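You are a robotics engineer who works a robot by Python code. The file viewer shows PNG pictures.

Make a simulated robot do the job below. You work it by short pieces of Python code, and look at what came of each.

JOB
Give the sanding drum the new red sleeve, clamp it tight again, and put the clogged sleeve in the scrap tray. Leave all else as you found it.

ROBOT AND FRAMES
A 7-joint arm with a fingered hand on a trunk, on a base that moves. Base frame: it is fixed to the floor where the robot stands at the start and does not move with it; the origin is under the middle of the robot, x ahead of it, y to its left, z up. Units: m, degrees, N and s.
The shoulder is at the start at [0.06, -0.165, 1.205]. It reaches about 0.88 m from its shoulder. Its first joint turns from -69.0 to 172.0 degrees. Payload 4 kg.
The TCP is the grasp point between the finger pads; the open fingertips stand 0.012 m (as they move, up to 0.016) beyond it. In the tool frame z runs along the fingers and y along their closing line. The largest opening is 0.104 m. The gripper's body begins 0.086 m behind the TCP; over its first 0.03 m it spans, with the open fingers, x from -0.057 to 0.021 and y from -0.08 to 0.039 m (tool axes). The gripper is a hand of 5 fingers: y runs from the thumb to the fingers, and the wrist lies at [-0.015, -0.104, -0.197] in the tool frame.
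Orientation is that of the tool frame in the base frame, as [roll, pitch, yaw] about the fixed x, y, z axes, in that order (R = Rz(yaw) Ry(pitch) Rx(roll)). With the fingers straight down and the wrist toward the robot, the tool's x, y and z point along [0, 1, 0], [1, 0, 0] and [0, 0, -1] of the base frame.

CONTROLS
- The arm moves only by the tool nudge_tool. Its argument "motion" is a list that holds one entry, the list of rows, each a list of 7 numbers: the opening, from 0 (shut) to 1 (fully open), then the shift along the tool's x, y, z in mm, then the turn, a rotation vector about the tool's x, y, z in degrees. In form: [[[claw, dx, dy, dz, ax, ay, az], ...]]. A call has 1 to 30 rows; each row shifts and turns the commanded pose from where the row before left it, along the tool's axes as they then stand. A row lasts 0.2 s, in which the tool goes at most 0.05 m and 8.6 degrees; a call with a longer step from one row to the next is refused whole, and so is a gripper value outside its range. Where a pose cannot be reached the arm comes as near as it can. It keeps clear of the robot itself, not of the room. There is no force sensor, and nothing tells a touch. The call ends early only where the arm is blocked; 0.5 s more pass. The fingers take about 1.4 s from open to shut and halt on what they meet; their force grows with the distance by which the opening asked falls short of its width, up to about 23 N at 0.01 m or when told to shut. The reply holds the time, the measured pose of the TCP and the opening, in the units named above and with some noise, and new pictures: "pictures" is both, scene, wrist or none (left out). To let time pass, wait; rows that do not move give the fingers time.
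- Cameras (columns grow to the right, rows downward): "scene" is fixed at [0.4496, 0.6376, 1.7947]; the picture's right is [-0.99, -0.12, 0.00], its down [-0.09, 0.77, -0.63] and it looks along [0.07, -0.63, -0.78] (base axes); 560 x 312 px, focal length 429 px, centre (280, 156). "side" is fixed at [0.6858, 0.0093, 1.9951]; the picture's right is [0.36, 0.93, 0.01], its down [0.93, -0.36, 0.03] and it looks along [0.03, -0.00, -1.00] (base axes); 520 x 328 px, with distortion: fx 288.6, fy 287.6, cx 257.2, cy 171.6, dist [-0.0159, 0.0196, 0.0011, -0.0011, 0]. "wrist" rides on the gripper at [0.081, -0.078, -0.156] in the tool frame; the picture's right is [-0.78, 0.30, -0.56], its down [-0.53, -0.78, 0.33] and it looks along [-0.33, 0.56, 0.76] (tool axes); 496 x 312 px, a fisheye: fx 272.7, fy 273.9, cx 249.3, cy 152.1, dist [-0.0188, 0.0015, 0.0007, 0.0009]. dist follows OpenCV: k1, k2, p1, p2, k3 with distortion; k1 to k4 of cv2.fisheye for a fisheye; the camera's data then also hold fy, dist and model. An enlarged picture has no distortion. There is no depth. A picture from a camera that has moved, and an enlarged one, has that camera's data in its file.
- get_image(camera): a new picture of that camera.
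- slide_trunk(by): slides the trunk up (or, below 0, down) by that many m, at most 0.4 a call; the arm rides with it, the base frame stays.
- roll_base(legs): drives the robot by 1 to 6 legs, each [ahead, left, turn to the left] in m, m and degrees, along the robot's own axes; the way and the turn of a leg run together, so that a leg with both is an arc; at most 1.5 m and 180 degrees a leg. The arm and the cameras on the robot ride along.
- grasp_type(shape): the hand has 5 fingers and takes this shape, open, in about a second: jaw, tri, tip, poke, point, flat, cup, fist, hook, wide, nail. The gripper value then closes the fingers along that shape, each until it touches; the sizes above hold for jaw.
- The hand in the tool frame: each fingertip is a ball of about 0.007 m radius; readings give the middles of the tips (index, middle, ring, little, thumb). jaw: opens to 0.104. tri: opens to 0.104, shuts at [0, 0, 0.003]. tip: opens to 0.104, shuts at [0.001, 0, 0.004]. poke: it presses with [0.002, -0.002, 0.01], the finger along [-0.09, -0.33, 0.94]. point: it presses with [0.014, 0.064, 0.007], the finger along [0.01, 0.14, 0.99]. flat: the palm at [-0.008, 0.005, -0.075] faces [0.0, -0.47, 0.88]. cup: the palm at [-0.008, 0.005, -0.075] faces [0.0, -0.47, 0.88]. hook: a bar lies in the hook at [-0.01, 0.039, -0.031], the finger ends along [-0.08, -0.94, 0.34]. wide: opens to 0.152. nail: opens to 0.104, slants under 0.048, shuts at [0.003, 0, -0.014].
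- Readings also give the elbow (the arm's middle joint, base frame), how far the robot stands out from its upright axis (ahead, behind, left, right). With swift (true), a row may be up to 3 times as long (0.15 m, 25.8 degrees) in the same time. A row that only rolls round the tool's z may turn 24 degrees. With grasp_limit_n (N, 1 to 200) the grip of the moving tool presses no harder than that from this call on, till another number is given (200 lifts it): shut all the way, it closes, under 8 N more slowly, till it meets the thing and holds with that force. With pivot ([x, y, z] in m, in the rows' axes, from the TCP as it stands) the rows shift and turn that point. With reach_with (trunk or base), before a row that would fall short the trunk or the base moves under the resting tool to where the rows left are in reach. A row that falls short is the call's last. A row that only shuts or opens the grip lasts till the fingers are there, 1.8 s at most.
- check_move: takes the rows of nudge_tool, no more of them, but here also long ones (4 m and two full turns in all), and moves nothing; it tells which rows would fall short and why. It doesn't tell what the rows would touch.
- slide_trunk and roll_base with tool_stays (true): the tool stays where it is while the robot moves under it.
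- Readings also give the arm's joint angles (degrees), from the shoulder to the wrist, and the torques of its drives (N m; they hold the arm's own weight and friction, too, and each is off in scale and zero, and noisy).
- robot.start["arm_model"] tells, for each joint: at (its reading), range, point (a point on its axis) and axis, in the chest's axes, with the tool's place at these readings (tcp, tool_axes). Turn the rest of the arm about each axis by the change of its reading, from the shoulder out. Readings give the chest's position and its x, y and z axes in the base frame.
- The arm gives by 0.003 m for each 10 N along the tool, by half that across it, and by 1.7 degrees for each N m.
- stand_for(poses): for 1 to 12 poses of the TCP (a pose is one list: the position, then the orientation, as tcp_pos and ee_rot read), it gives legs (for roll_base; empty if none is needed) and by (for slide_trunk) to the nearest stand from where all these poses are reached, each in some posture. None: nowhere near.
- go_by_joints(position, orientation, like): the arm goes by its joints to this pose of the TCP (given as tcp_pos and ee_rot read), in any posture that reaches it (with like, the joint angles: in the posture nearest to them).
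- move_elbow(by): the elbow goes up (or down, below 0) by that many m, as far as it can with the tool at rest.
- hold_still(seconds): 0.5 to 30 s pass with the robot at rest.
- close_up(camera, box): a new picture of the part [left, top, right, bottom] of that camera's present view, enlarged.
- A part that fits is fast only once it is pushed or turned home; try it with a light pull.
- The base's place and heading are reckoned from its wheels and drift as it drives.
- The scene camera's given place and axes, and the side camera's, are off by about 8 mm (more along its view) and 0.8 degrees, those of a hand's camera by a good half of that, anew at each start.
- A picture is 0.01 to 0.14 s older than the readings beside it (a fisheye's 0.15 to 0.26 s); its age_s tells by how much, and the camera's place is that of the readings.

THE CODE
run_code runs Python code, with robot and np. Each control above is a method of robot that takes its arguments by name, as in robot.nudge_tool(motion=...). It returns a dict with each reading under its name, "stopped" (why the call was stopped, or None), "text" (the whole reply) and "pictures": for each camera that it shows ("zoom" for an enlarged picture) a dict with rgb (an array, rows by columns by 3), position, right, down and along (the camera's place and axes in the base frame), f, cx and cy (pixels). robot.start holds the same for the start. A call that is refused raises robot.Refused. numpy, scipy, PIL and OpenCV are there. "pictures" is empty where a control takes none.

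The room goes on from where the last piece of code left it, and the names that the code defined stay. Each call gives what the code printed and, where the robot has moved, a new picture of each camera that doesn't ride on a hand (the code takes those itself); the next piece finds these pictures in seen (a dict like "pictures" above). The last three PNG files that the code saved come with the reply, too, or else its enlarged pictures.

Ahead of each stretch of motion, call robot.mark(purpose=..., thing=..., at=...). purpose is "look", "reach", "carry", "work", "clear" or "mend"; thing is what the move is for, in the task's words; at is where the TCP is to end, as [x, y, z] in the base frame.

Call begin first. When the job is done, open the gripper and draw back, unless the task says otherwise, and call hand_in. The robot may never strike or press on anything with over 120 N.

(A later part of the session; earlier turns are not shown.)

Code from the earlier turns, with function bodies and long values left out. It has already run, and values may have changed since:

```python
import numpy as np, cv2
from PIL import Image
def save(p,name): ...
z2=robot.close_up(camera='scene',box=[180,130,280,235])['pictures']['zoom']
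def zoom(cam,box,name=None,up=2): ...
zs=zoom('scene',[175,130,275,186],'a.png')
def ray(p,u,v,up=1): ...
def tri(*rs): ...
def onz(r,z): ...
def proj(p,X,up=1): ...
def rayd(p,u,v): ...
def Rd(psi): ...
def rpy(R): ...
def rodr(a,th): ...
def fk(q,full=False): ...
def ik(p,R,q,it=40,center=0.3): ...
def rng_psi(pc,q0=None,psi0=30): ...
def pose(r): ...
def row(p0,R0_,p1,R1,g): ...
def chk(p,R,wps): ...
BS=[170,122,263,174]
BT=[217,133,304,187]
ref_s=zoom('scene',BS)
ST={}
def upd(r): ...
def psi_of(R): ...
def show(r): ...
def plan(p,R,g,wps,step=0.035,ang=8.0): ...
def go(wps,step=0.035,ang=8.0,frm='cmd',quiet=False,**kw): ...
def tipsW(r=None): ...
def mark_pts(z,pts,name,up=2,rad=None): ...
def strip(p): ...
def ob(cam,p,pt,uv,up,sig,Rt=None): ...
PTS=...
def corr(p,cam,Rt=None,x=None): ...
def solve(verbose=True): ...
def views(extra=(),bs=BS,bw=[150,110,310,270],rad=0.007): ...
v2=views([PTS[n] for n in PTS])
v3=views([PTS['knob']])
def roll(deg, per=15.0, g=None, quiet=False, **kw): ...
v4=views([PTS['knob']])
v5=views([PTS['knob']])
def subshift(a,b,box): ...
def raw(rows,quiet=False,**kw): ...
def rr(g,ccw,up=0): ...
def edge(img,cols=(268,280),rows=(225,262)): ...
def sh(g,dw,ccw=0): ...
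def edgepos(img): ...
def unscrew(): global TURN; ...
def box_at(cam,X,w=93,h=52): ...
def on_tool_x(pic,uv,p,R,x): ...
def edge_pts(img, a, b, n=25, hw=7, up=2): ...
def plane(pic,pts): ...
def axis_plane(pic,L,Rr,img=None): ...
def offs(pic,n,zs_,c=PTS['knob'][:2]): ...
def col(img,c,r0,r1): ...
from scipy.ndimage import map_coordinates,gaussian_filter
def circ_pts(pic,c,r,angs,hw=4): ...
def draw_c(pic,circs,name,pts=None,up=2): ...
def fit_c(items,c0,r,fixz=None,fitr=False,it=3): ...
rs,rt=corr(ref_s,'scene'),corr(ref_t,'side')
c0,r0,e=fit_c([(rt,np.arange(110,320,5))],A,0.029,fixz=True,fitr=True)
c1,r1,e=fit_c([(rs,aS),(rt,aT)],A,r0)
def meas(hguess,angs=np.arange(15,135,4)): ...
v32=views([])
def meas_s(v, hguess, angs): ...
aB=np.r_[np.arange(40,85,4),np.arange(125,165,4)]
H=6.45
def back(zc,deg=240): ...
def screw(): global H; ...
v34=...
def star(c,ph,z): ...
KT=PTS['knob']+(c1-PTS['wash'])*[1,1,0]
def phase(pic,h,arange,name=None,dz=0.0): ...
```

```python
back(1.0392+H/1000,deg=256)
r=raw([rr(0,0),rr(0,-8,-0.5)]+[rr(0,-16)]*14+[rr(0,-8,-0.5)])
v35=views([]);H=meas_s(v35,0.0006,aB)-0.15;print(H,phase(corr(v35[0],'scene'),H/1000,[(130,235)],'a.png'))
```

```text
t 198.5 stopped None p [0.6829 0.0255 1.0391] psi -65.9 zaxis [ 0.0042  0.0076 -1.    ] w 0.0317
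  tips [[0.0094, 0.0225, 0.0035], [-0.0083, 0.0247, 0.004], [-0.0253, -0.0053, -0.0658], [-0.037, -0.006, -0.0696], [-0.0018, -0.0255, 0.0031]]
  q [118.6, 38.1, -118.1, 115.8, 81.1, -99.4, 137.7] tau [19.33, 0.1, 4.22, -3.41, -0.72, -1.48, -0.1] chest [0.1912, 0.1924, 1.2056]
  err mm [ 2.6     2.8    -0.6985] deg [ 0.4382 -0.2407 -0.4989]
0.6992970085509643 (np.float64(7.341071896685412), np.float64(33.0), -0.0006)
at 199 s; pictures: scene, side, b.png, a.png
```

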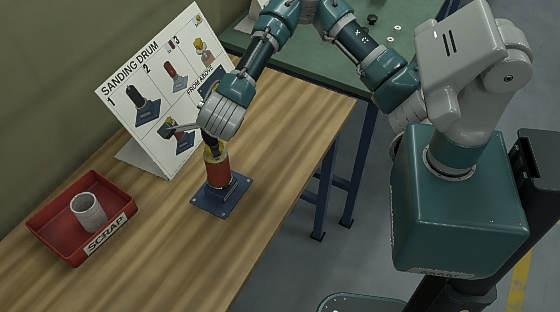

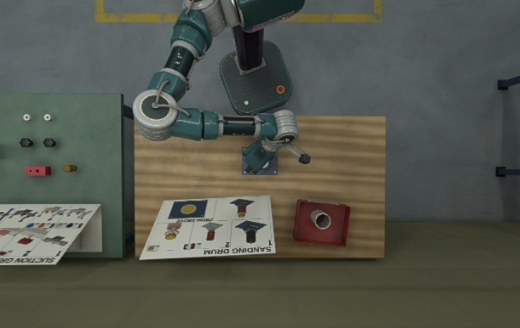

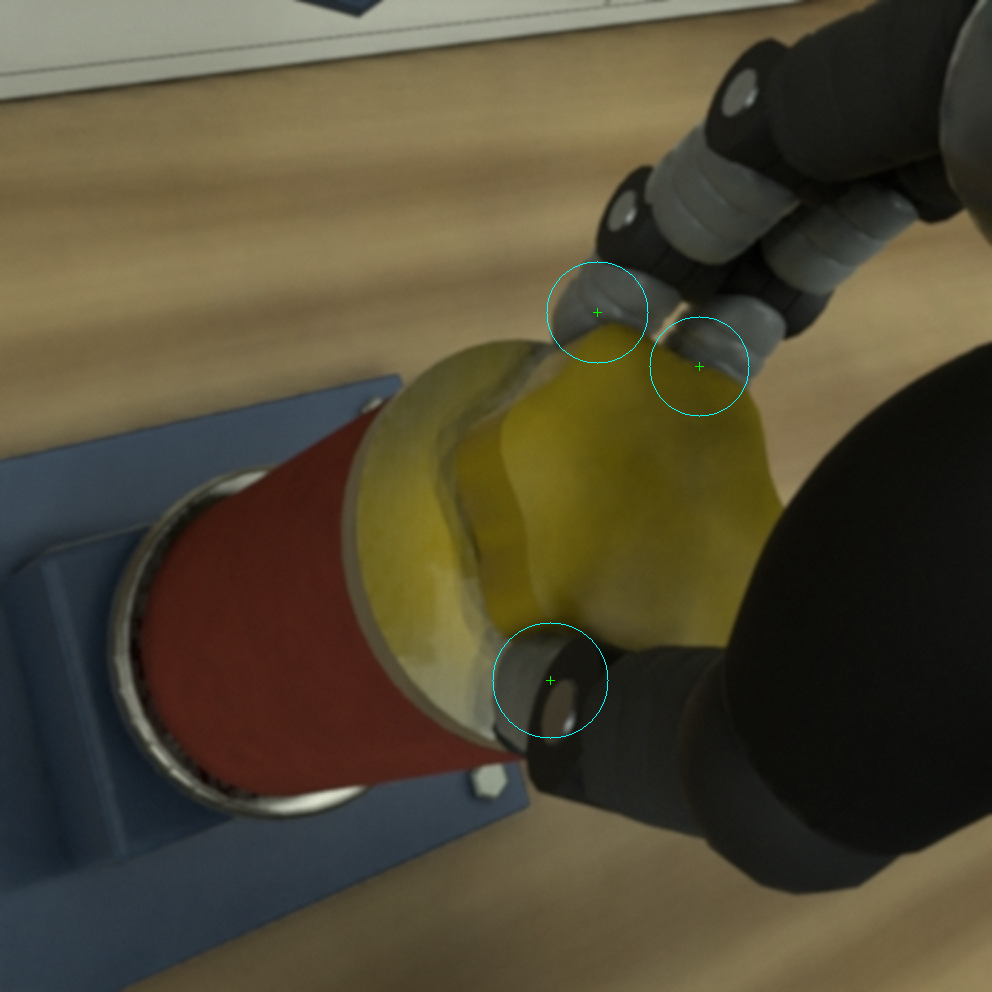

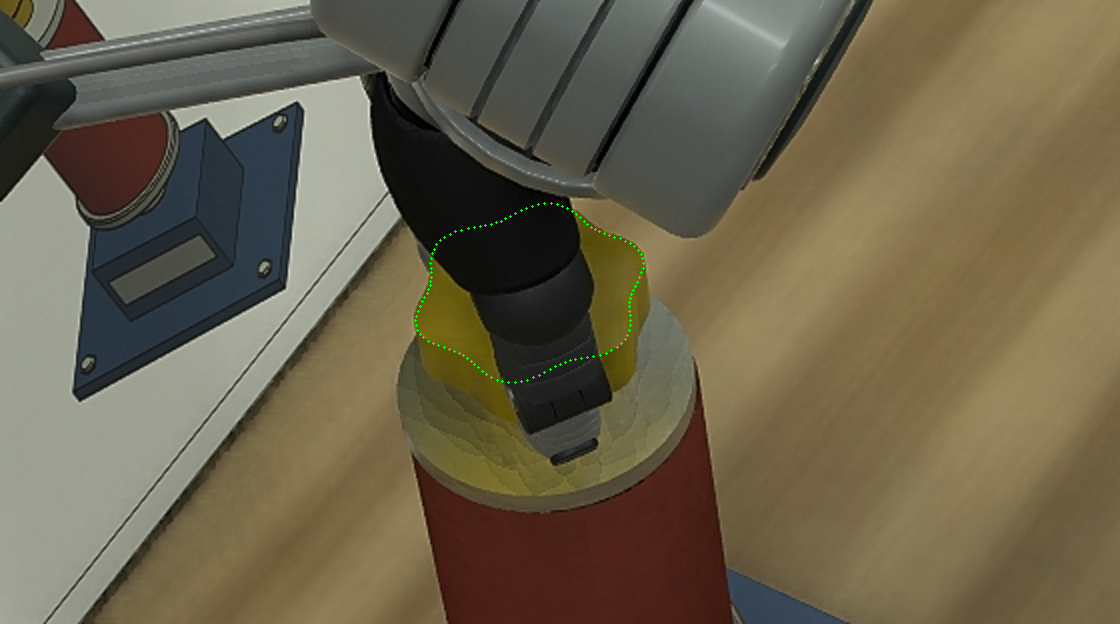

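```python
back(1.0392+0.0004,deg=188)
r=raw([rr(0,0),rr(0,-8,-0.5)]+[rr(0,-16)]*7+[rr(0,-8)]*4+[rr(0,0)])
v36=views([]);aF=np.arange(50,135,4);H=meas_s(v36,0.0001,aF)-meas_s((ref_s,),0,aF);print(H,psi_of(ST['cR']),phase(corr(v36[0],'scene'),0,[(10,150)],'a.png'))
```

```text
t 206.3 stopped None p [0.6802 0.0238 1.0403] psi -29.5 zaxis [ 0.0061 -0.0034 -1.    ] w 0.0317
  tips [[0.0093, 0.0242, 0.004], [-0.0084, 0.0234, 0.0044], [-0.0248, -0.0039, -0.0645], [-0.037, -0.0056, -0.0706], [-0.0001, -0.0255, 0.0026]]
  q [112.8, 52.1, -110.2, 126.3, 63.3, -88.8, 104.1] tau [18.46, -0.69, 6.24, -4.26, -2.22, -0.4, -0.03] chest [0.1891, 0.1891, 1.2057]
  err mm [-0.1  1.1  1.2] deg [-0.1967 -0.3483 -0.1   ]
0.06846817981287501 -29.399999999999697 (np.float64(10.968322439726087), np.float64(0.0), -0.0006)
at 206 s; pictures: scene, side, b.png, a.png
```

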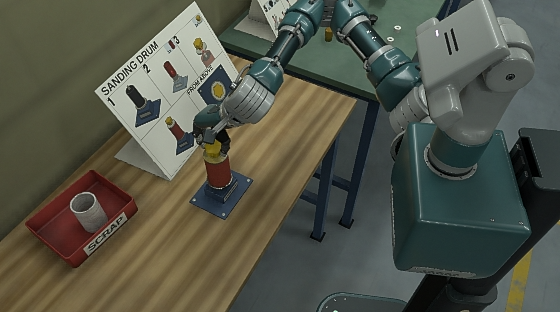

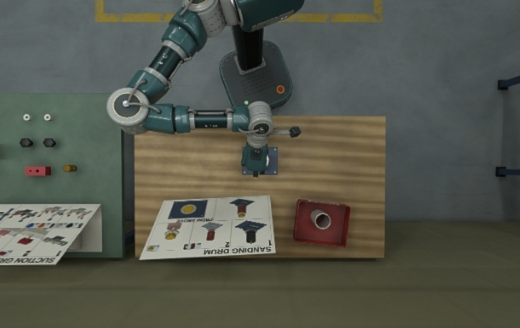

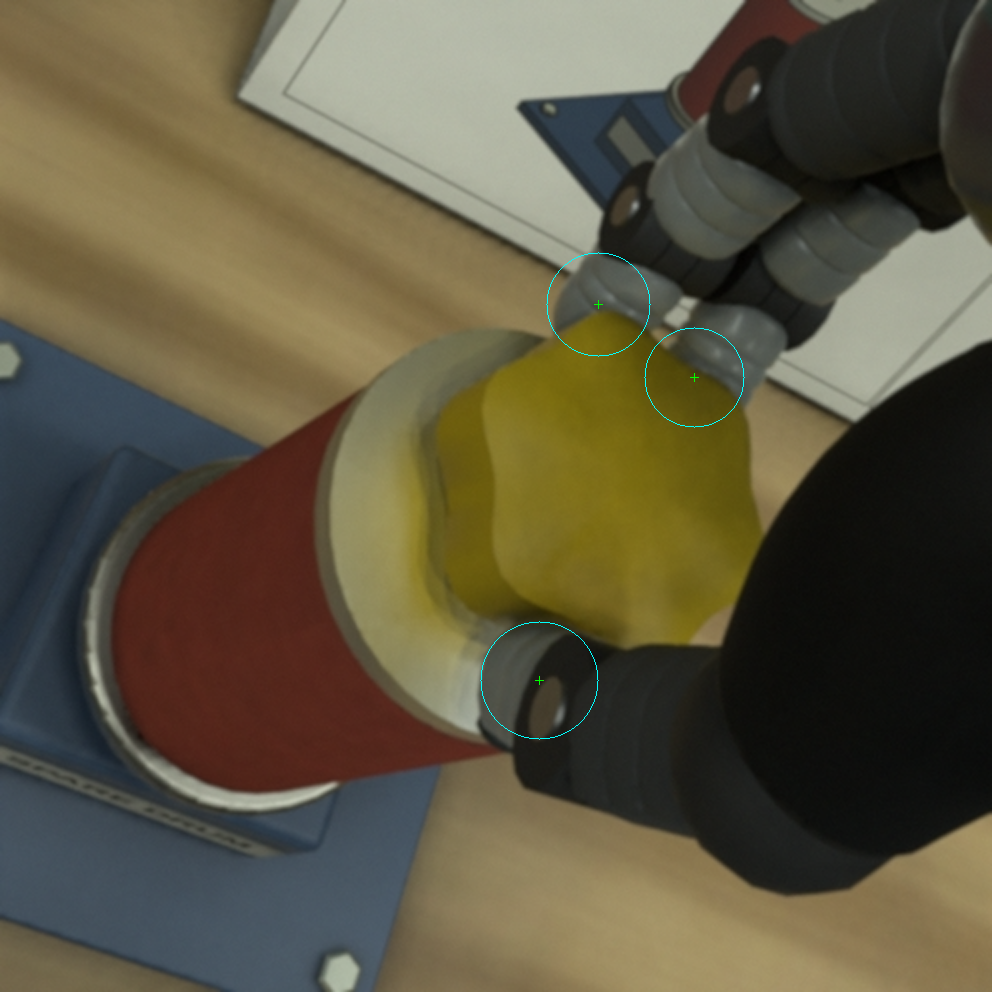

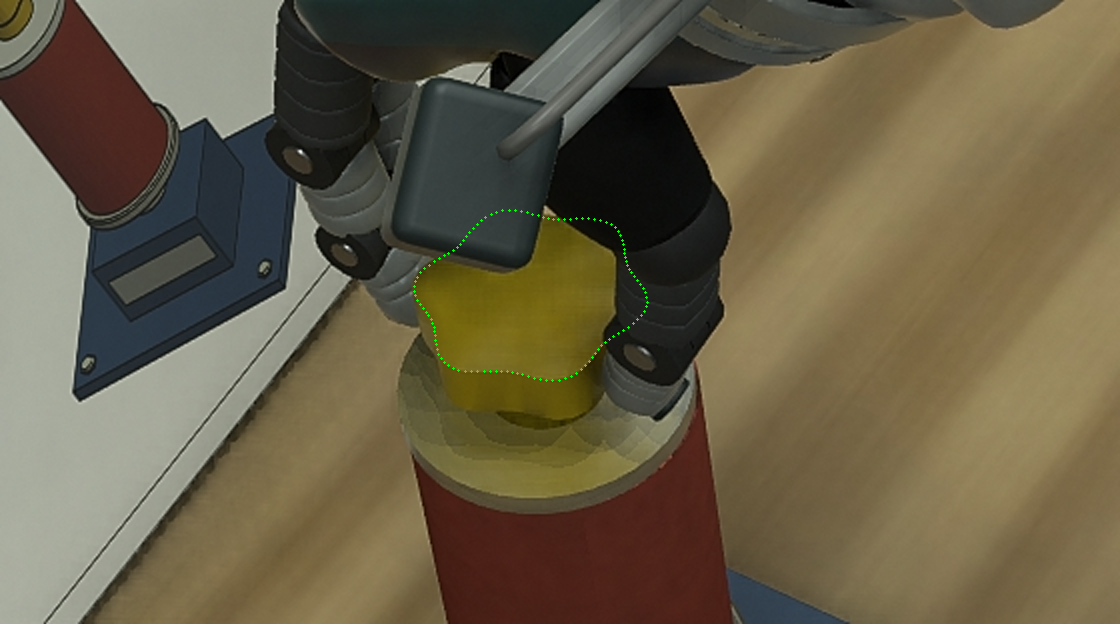

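```python
r=raw([rr(0,-6)]*4+[rr(0,0)])
v37=views([]);aG=np.r_[np.arange(50,95,4),np.arange(140,170,4)];H=meas_s(v37,0.0,aG)-meas_s((ref_s,),0,aG);print(H,psi_of(ST['cR']),phase(corr(v37[0],'scene'),0,[(10,100)],'a.png'))
```

```text
t 207.5 stopped None p [0.6819 0.0236 1.0381] psi -53.3 zaxis [ 0.0007 -0.0038 -1.    ] w 0.0308
  tips [[0.0088, 0.023, 0.0042], [-0.0084, 0.0234, 0.0044], [-0.0248, -0.0039, -0.0645], [-0.037, -0.0056, -0.0706], [-0.0027, -0.0262, 0.0033]]
  q [111.6, 43.8, -109.3, 120.1, 71.4, -101.5, 126.0] tau [20.15, -0.38, 6.16, -3.91, -2.02, -0.66, 0.12] chest [0.1894, 0.1892, 1.2051]
  err mm [ 1.6  0.9 -1. ] deg [-0.2202 -0.0392  0.1002]
-0.09700301339976569 -53.39999999999972 (np.float64(10.719313059760802), np.float64(39.0), -0.0006)
at 208 s; pictures: scene, side, b.png, a.png
```

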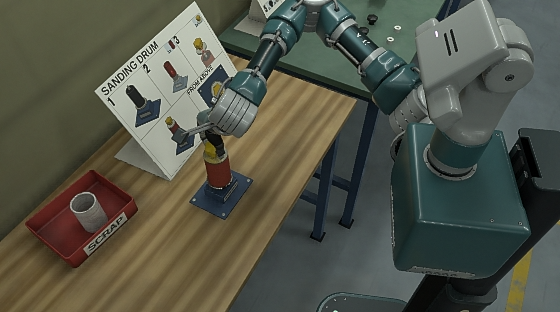

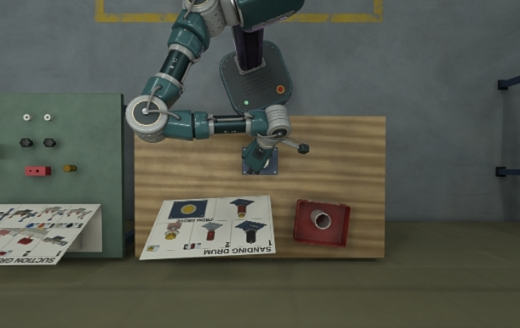

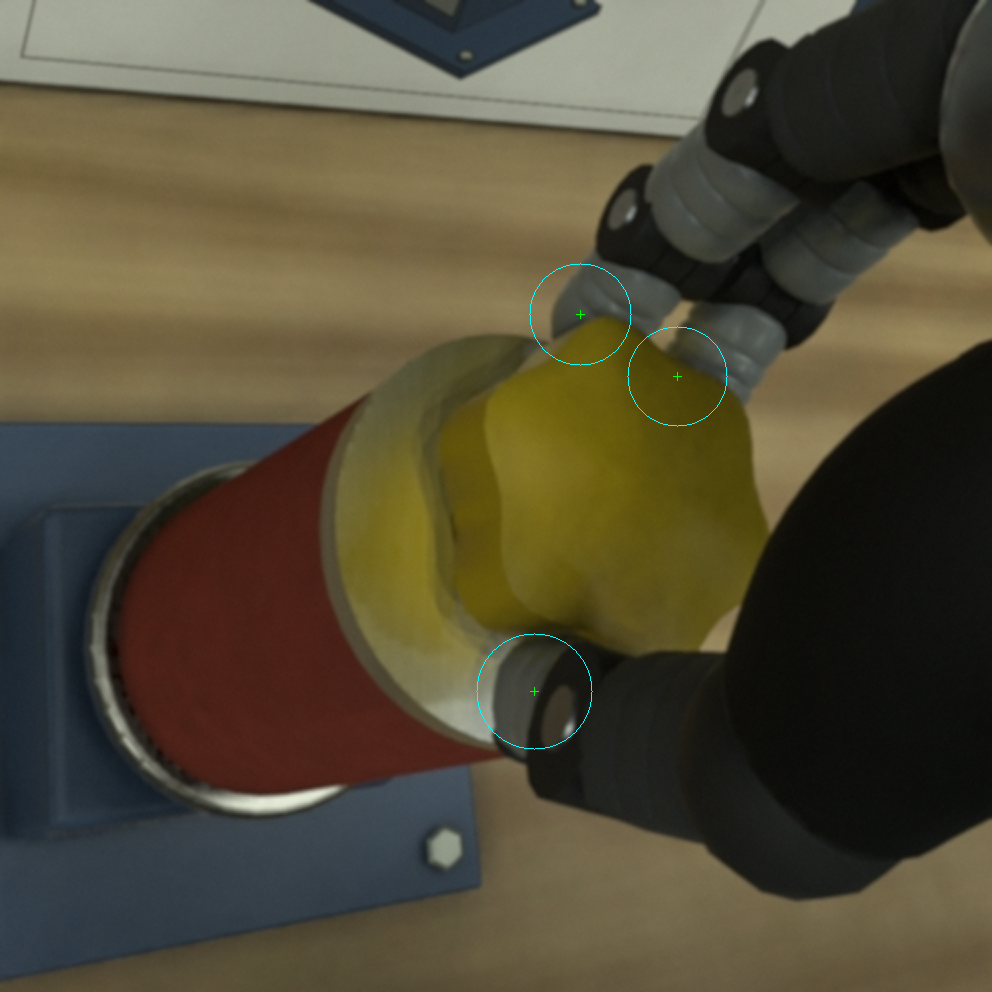

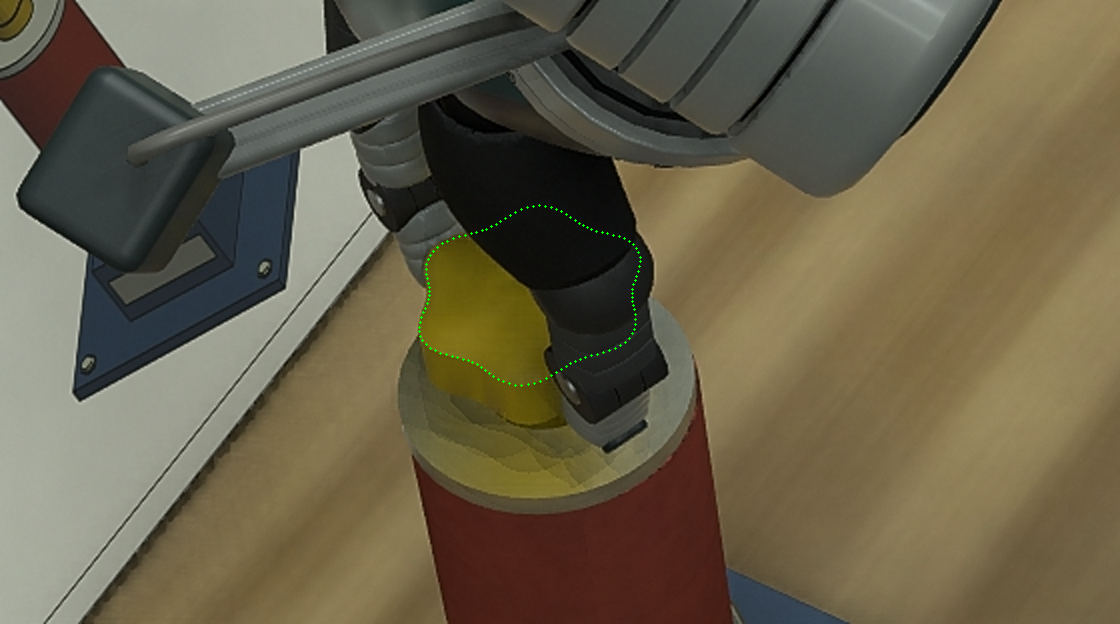

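```python
r=raw([rr(0,-6)]*4+[rr(0,0)])
v38=views([]);H=meas_s(v38,0.0,aB)-meas_s((ref_s,),0,aB);print(H,psi_of(ST['cR']),phase(corr(v38[0],'scene'),0,[(130,235),(20,60)],'a.png'))
```

```text
t 208.8 stopped None p [0.6836 0.0247 1.0381] psi -77.0 zaxis [ 0.0071 -0.0073 -0.9999] w 0.0308
  tips [[0.0083, 0.022, 0.0045], [-0.0085, 0.0239, 0.0043], [-0.0248, -0.0039, -0.0645], [-0.037, -0.0056, -0.0706], [-0.0014, -0.0268, 0.0029]]
  q [115.2, 36.0, -115.3, 111.4, 84.8, -105.3, 146.1] tau [20.7, 0.95, 4.54, -2.51, -0.34, -1.42, 0.13] chest [0.1924, 0.1911, 1.2053]
  err mm [ 3.3  2.  -1. ] deg [-0.4211 -0.4033  0.3987]
-0.1510332470868736 -77.39999999999975 (np.float64(9.358667119043105), np.float64(23.5), -0.0006)
at 209 s; pictures: scene, side, b.png, a.png
```

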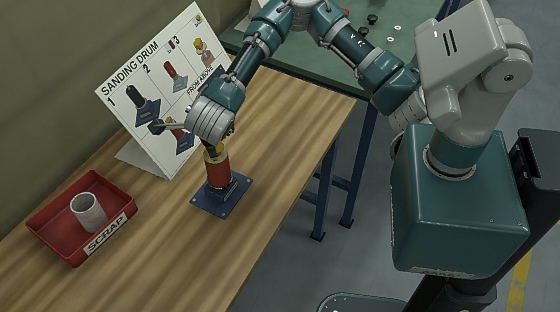

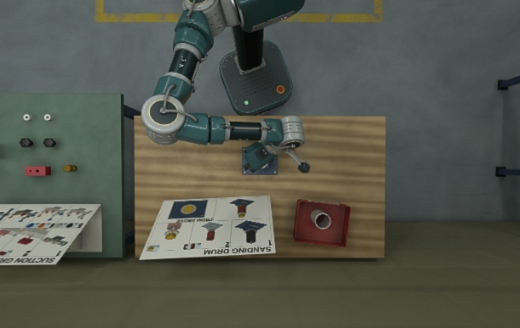

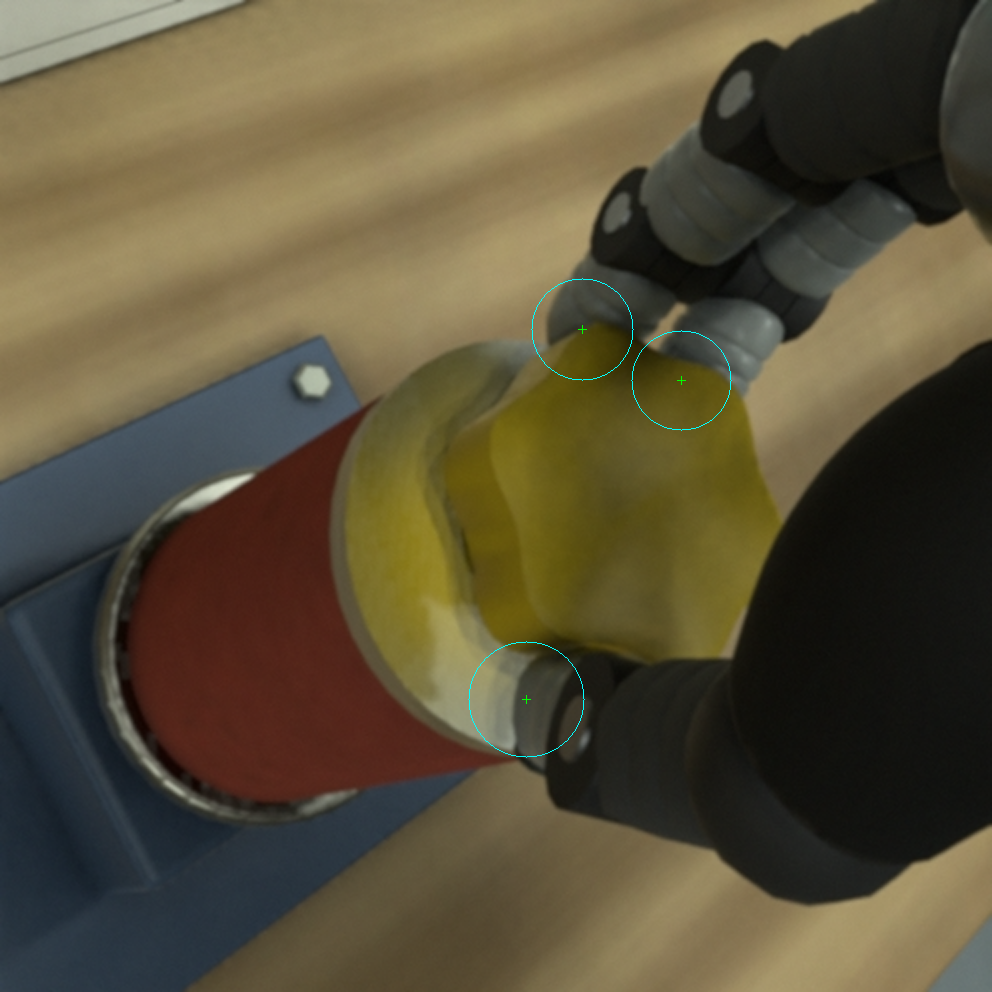

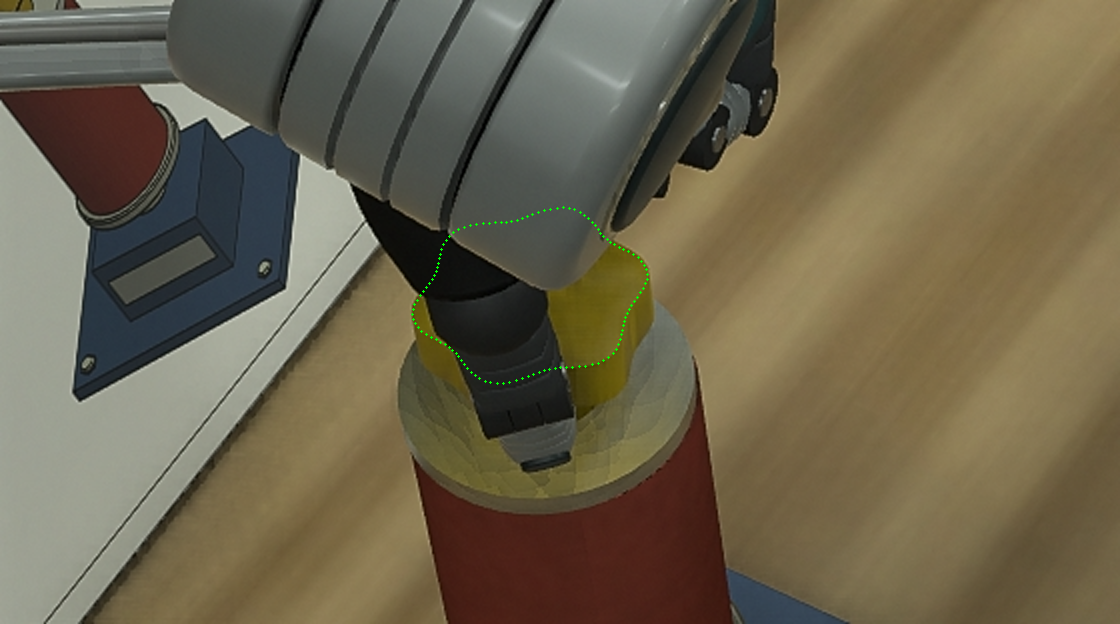

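```python
print(robot.check_move(motion=[[rr(0,-5)]*3])['text'][:60])
r=raw([rr(0,-5)]*3+[rr(0,0)])
v39=views([]);H=meas_s(v39,0.0,aB)-meas_s((ref_s,),0,aB);print(H,psi_of(ST['cR']),phase(corr(v39[0],'scene'),0,[(110,235)],'a.png'))
```

```text
every row is in reach
fingertips at the last pose, as now be
t 210.0 stopped None p [0.6834 0.0245 1.0382] psi -91.7 zaxis [ 0.0084 -0.0107 -0.9999] w 0.0306
  tips [[0.0089, 0.0215, 0.0022], [-0.0093, 0.0239, 0.0047], [-0.0248, -0.0039, -0.0645], [-0.037, -0.0056, -0.0706], [-0.0011, -0.0272, 0.0022]]
  q [118.3, 31.3, -120.7, 105.6, 94.8, -104.7, 156.9] tau [20.36, 0.46, 4.09, -3.22, 0.24, -1.32, 0.22] chest [0.1926, 0.1908, 1.2048]
  err mm [ 3.1  1.8 -0.9] deg [-0.6175 -0.4782  0.6974]
-0.15902589333816053 -92.39999999999978 (np.float64(10.32623825192401), np.float64(18.5), -0.0006)
at 210 s; pictures: scene, side, b.png, a.png
```

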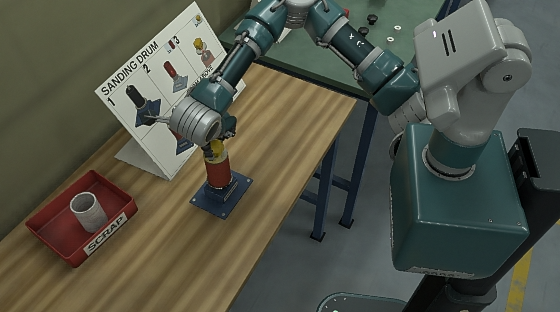

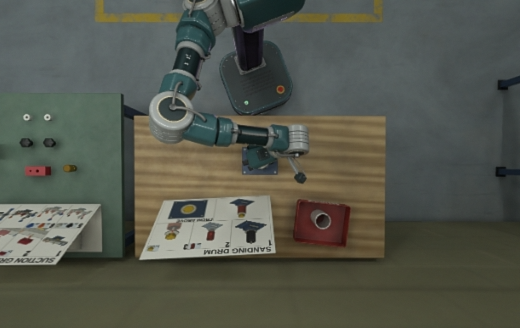

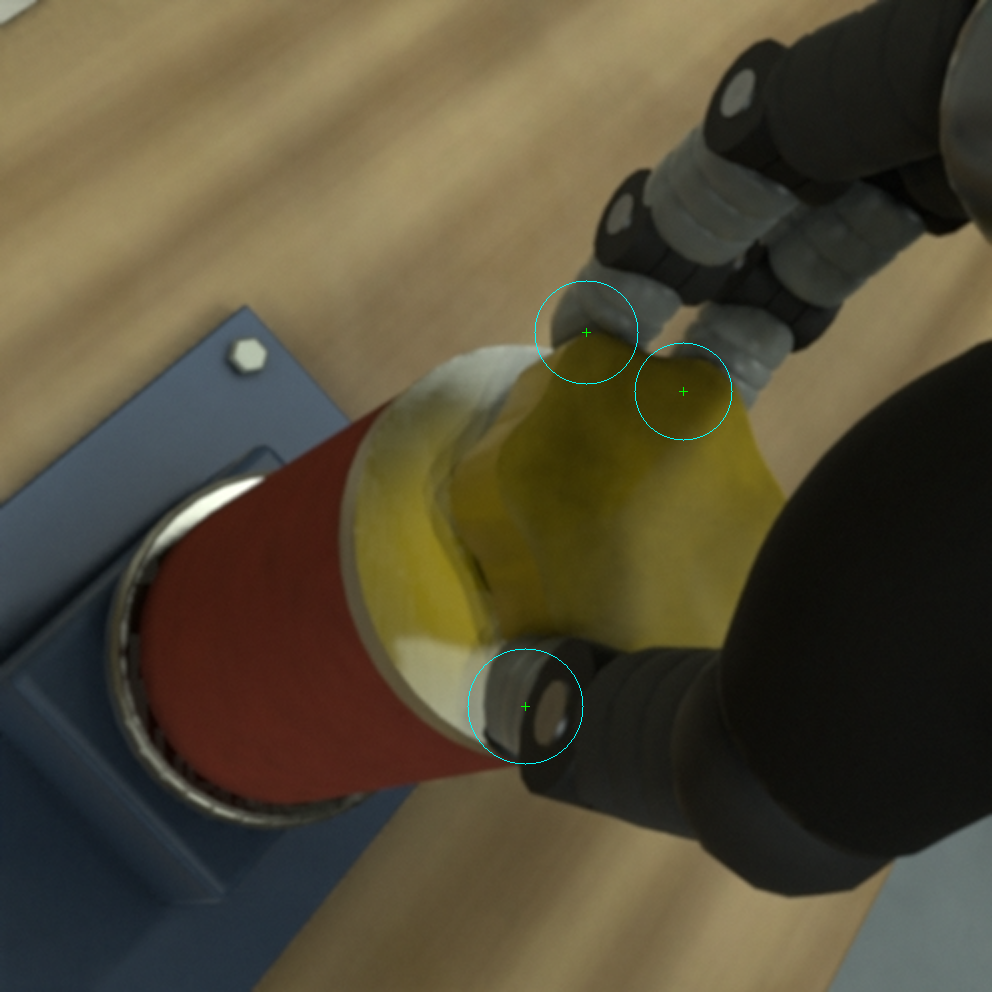

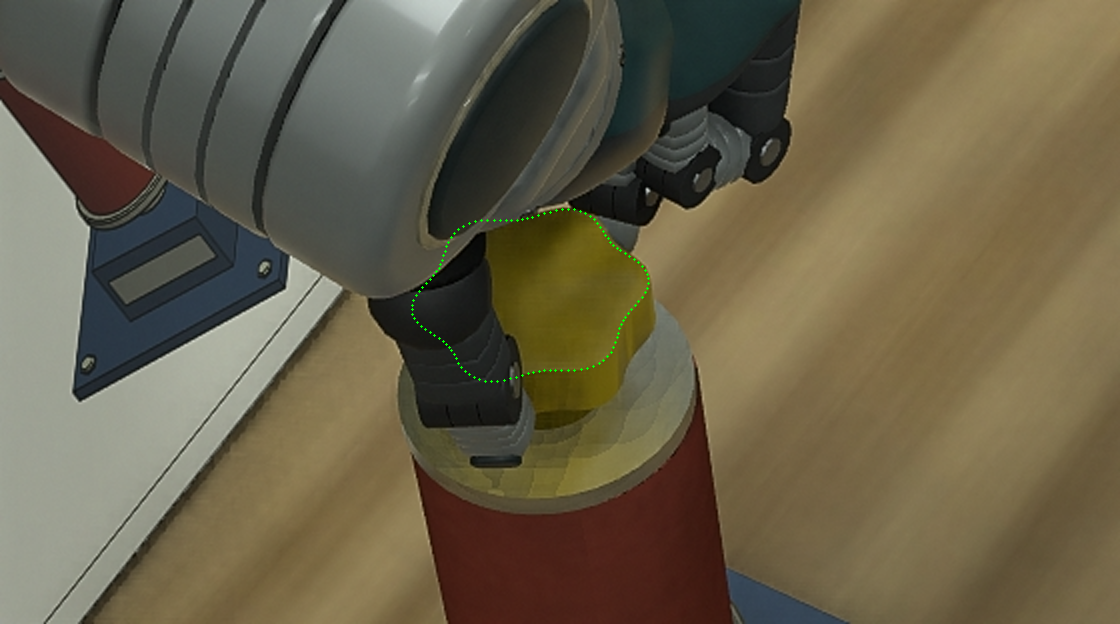

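```python
robot.mark(purpose='clear',thing='clamp knob of the sanding drum',at=[0.56,0.10,1.2])
r=raw([rr(0.68,0)],quiet=True)
c=ST['cp'].copy()
r=go([(c+[0,0,0.04],Rd(-86),0.8,0.02),([0.64,0.05,1.15],Rd(-54),1.0),([0.575,0.10,1.2],Rd(-22),1.0)])
fs=zoom('scene',BS);ft=zoom('side',BT,'b.png');fs2=zoom('scene',[10,130,290,286],'c.png')
fsc=corr(fs,'scene')
print('phase',phase(fsc,0,[(0,360)],'a.png'))
def star_z(pic,ph):
    X,a=star(KT,ph,KT[2]);im=np.dstack([gaussian_filter(pic['rgb'][...,k].astype(float),0.8) for k in range(3)])
    yel=(im[...,0]+im[...,1])/2-im[...,2]
    m=(a>245)&(a<335);u=proj(pic,X[m]);s=np.arange(-3,3.01,0.05);o=[]
    for x,y in u:
        v=map_coordinates(yel,[y+s,x+0*s],order=1);t=(v[:10].mean()+v[-10:].mean())/2;o.append(s[np.argmin(np.abs(v-t))])
    return np.mean(o)
ph=phase(fsc,0,[(0,360)])[1]
print('knob top edge, px lower than model: before',star_z(rs,9.0),'after',star_z(fsc,ph),'(0.6 mm per px)')
```

```text
t 214.1 stopped None p [0.5758 0.0998 1.1996] psi -22.1 zaxis [ 0.0058 -0.0042 -1.    ] w 0.0974
  tips [[0.0087, 0.0594, 0.0026], [-0.0078, 0.0588, 0.0042], [-0.0248, -0.0071, -0.0551], [-0.0367, -0.0079, -0.0623], [-0.0002, -0.0597, 0.0024]]
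  q [140.3, 42.4, -100.5, 130.9, 97.4, -96.1, 104.8] tau [12.89, -1.37, 4.06, -6.31, -1.07, -0.07, -0.1] chest [0.1895, 0.1898, 1.2051]
  err mm [ 0.8 -0.2 -0.4] deg [-0.2429 -0.3332 -0.0997] rows 10
phase (np.float64(11.890633958907776), np.float64(18.5), 0)
knob top edge, px lower than model: before -0.31166666666667625 after -0.27666666666667633 (0.6 mm per px)
at 215 s; pictures: scene, side, b.png, c.png, a.png
```

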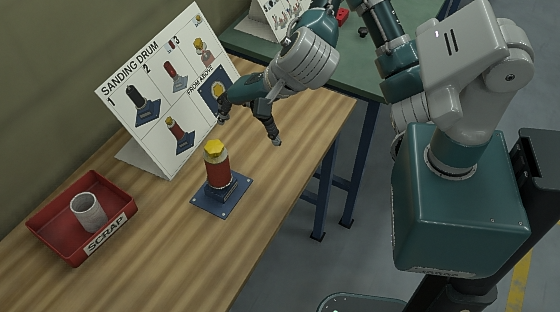

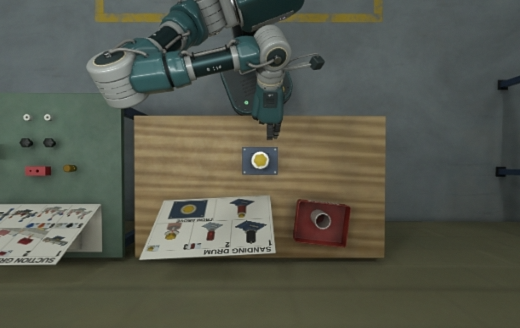

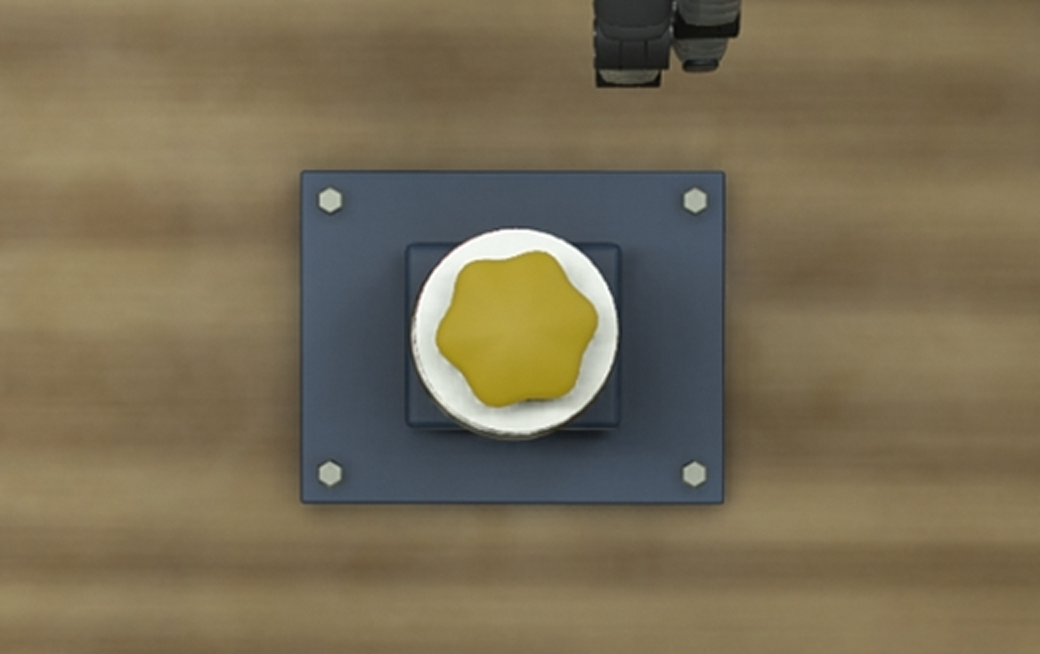

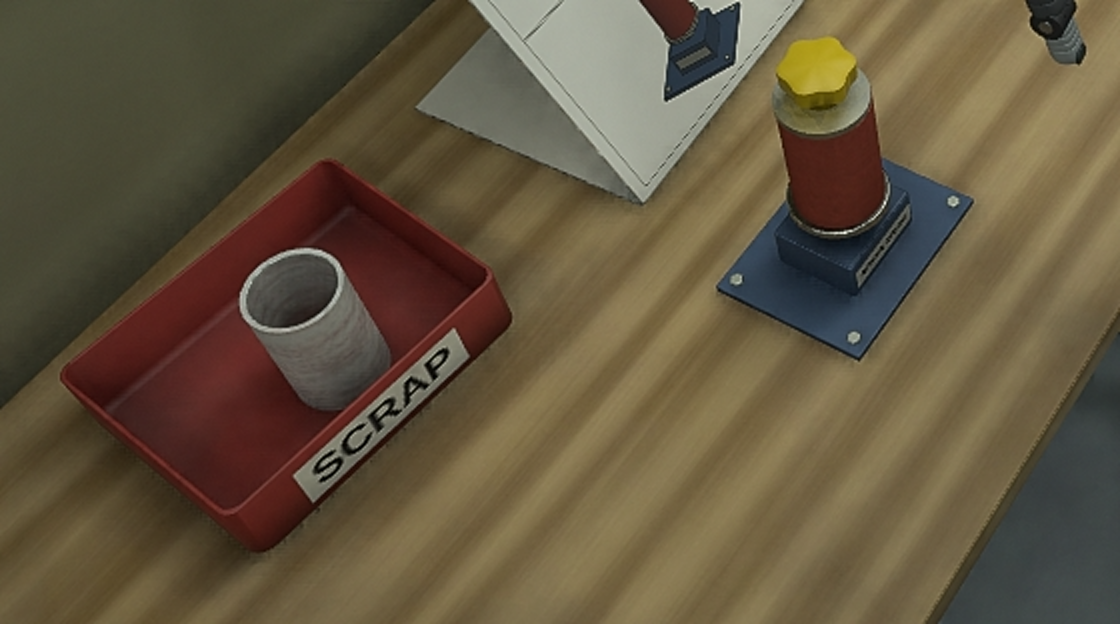

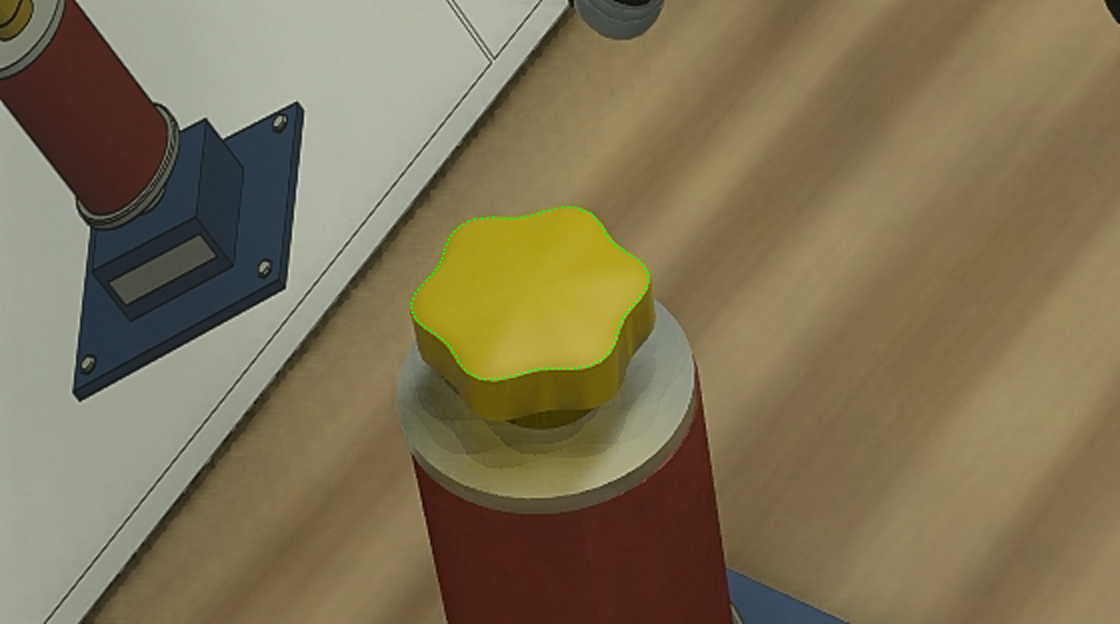

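```python
def prof(img,x0,x1,y0,y1,ch): return (img[y0:y1,x0:x1].astype(float)@np.array(ch)).mean(1)
for nm,args in [('hub edge',(266,276,208,221,[0,0,1])),('washer top edge',(262,272,243,259,[1/3,1/3,1/3]))]:
    print(nm);print(prof(ref_s['rgb'],*args).round(1));print(prof(fs['rgb'],*args).round(1))
def edge_r(pic,angs,chan):
    im=gaussian_filter(pic['rgb'].astype(float)@np.array(chan),0.6);o=[];s=np.arange(-3.5,3.51,0.05)
    for a in np.radians(angs):
        u=proj(pic,c1+r0*np.array([np.cos(a),np.sin(a),0]))
        v=map_coordinates(im,[u[1]+s,u[0]+0*s],order=1);lo,hi=v[:12].mean(),v[-12:].mean()
        o.append(((v-hi)/(lo-hi)).sum()*0.05-3.5)
    return np.array(o)
for angs,ch in [(np.arange(222,238,0.5),[-1,0,1]),(np.arange(80,130,1),[1,1,1])]:
    a_,b_=edge_r(rs,angs,ch),edge_r(fsc,angs,ch);print(np.median(b_-a_),np.std(b_-a_))
crop=lambda im:cv2.resize(im[135:275,190:360],None,fx=4,fy=4,interpolation=cv2.INTER_CUBIC)
Image.fromarray(np.hstack([crop(ref_s['rgb']),crop(fs['rgb'])])).save('a.png')
```

```text
hub edge
[ 3.5  5.1  4.4  3.9  5.9  3.9 17.4 33.2 31.1 31.1 34.1 33.2 33.1]
[ 3.   4.6  4.7  3.8  5.8  4.2 19.8 48.6 44.2 42.4 40.6 41.6 40.3]
washer top edge
[114.2 116.4 117.  119.7 124.2 135.8  63.6  72.4  73.1  71.6  70.1  67.4
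  63.   60.1 100.   94. ]
[118.6 119.7 121.1 124.7 126.3 143.   67.3  72.6  74.3  72.3  70.9  67.7
  65.8  70.1  40.   43.1]
0.0686114413505381 2.7109623257332625
0.010457586609320835 0.11045496334194388
at 215 s; pictures: a.png
```

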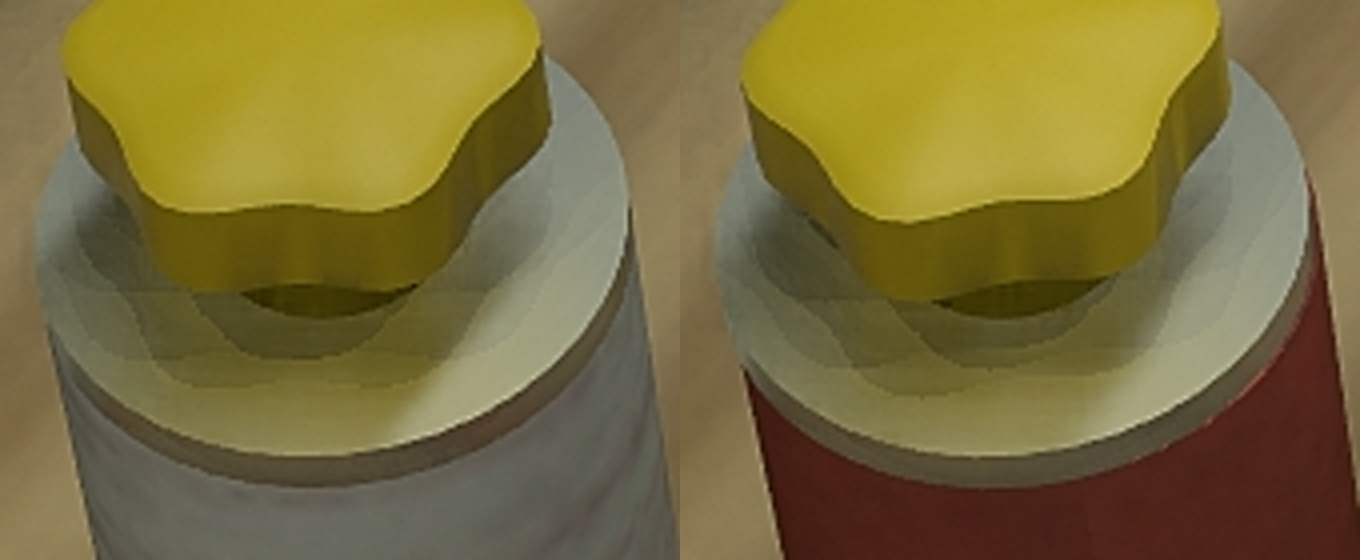

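```python
def edge_r2(pic,angs,dz=0):
    im=pic['rgb'].astype(float).mean(2);o=[]
    U=proj(pic,c1+[0,0,dz]+r0*np.c_[np.cos(np.radians(np.linspace(*angs,400))),np.sin(np.radians(np.linspace(*angs,400))),np.zeros(400)])
    for x in range(int(U[:,0].min())+1,int(U[:,0].max())):
        y=np.interp(x,U[:,0],U[:,1]);y0=int(round(y))
        v=im[y0-5:y0+6,x];lo=v[:2].mean();hi=v[-2:].mean()
        o.append(y0-5-0.5+np.clip((v-hi)/(lo-hi),0,1).round(2).sum()-y if lo-hi>15 else np.nan)
    return np.array(o)
def edge_g(pic,angs):
    im=gaussian_filter(pic['rgb'].astype(float).mean(2),0.7);o=[]
    U=proj(pic,c1+r0*np.c_[np.cos(np.radians(np.linspace(*angs,400))),np.sin(np.radians(np.linspace(*angs,400))),np.zeros(400)])
    for x in range(int(U[:,0].min())+1,int(U[:,0].max())):
        y=np.interp(x,U[:,0],U[:,1]);y0=int(round(y));v=im[y0-3:y0+4,x];d=-(v[1:]-v[:-1]);i=int(np.clip(np.argmax(d),1,4))
        o.append(y0-3+i+0.5+0.5*(d[i-1]-d[i+1])/(d[i-1]-2*d[i]+d[i+1])-y)
    return np.array(o)
base=edge_g(rs,(75,135))
for n,p in [('v2 0deg',v2[0]),('v3 0deg',v3[0]),('v4 +37deg',v4[0]),('v5 +178deg',v5[0]),('v36 final+41deg',v36[0]),('v37 final+20',v37[0]),('final',fs)]:
    e=edge_g(corr(p,'scene'),(75,135))-base;print(n,'mean px %.3f'%np.mean(np.clip(e,np.median(e)-.7,np.median(e)+.7)))
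f2=zoom('scene',[175,130,275,186]);e=edge_g(corr(f2,'scene'),(75,135))-edge_g(corr(zs,'scene'),(75,135));print('other zoom',e.mean(),e.std()/np.sqrt(len(e)))
f3=zoom('scene',[180,130,280,235]);e=edge_g(corr(f3,'scene'),(75,135))-edge_g(corr(z2,'scene'),(75,135));print('3x zoom (x2)',2*e.mean(),2*e.std()/np.sqrt(len(e)))
```

```text
v2 0deg mean px -0.030
v3 0deg mean px -0.028
v4 +37deg mean px -0.250
v5 +178deg mean px -1.252
v36 final+41deg mean px -0.054
v37 final+20 mean px 0.067
final mean px 0.037
other zoom 0.05583203356711868 0.01084108103994984
3x zoom (x2) 0.07370212536277988 0.025886878943610865
at 217 s; pictures: 255_zoom.png, 256_zoom.png
```

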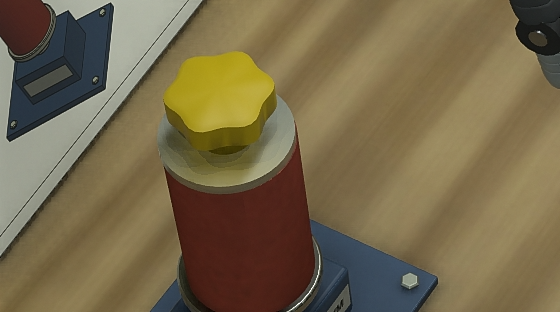

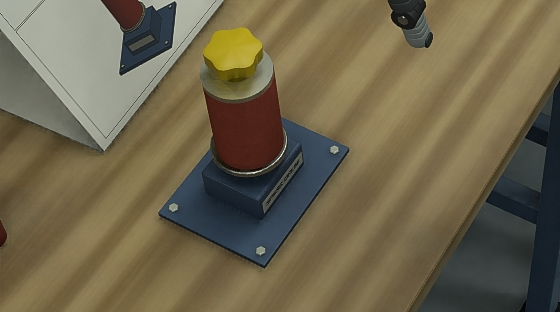

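Request:
hand_in()

```text
Handed in.
```

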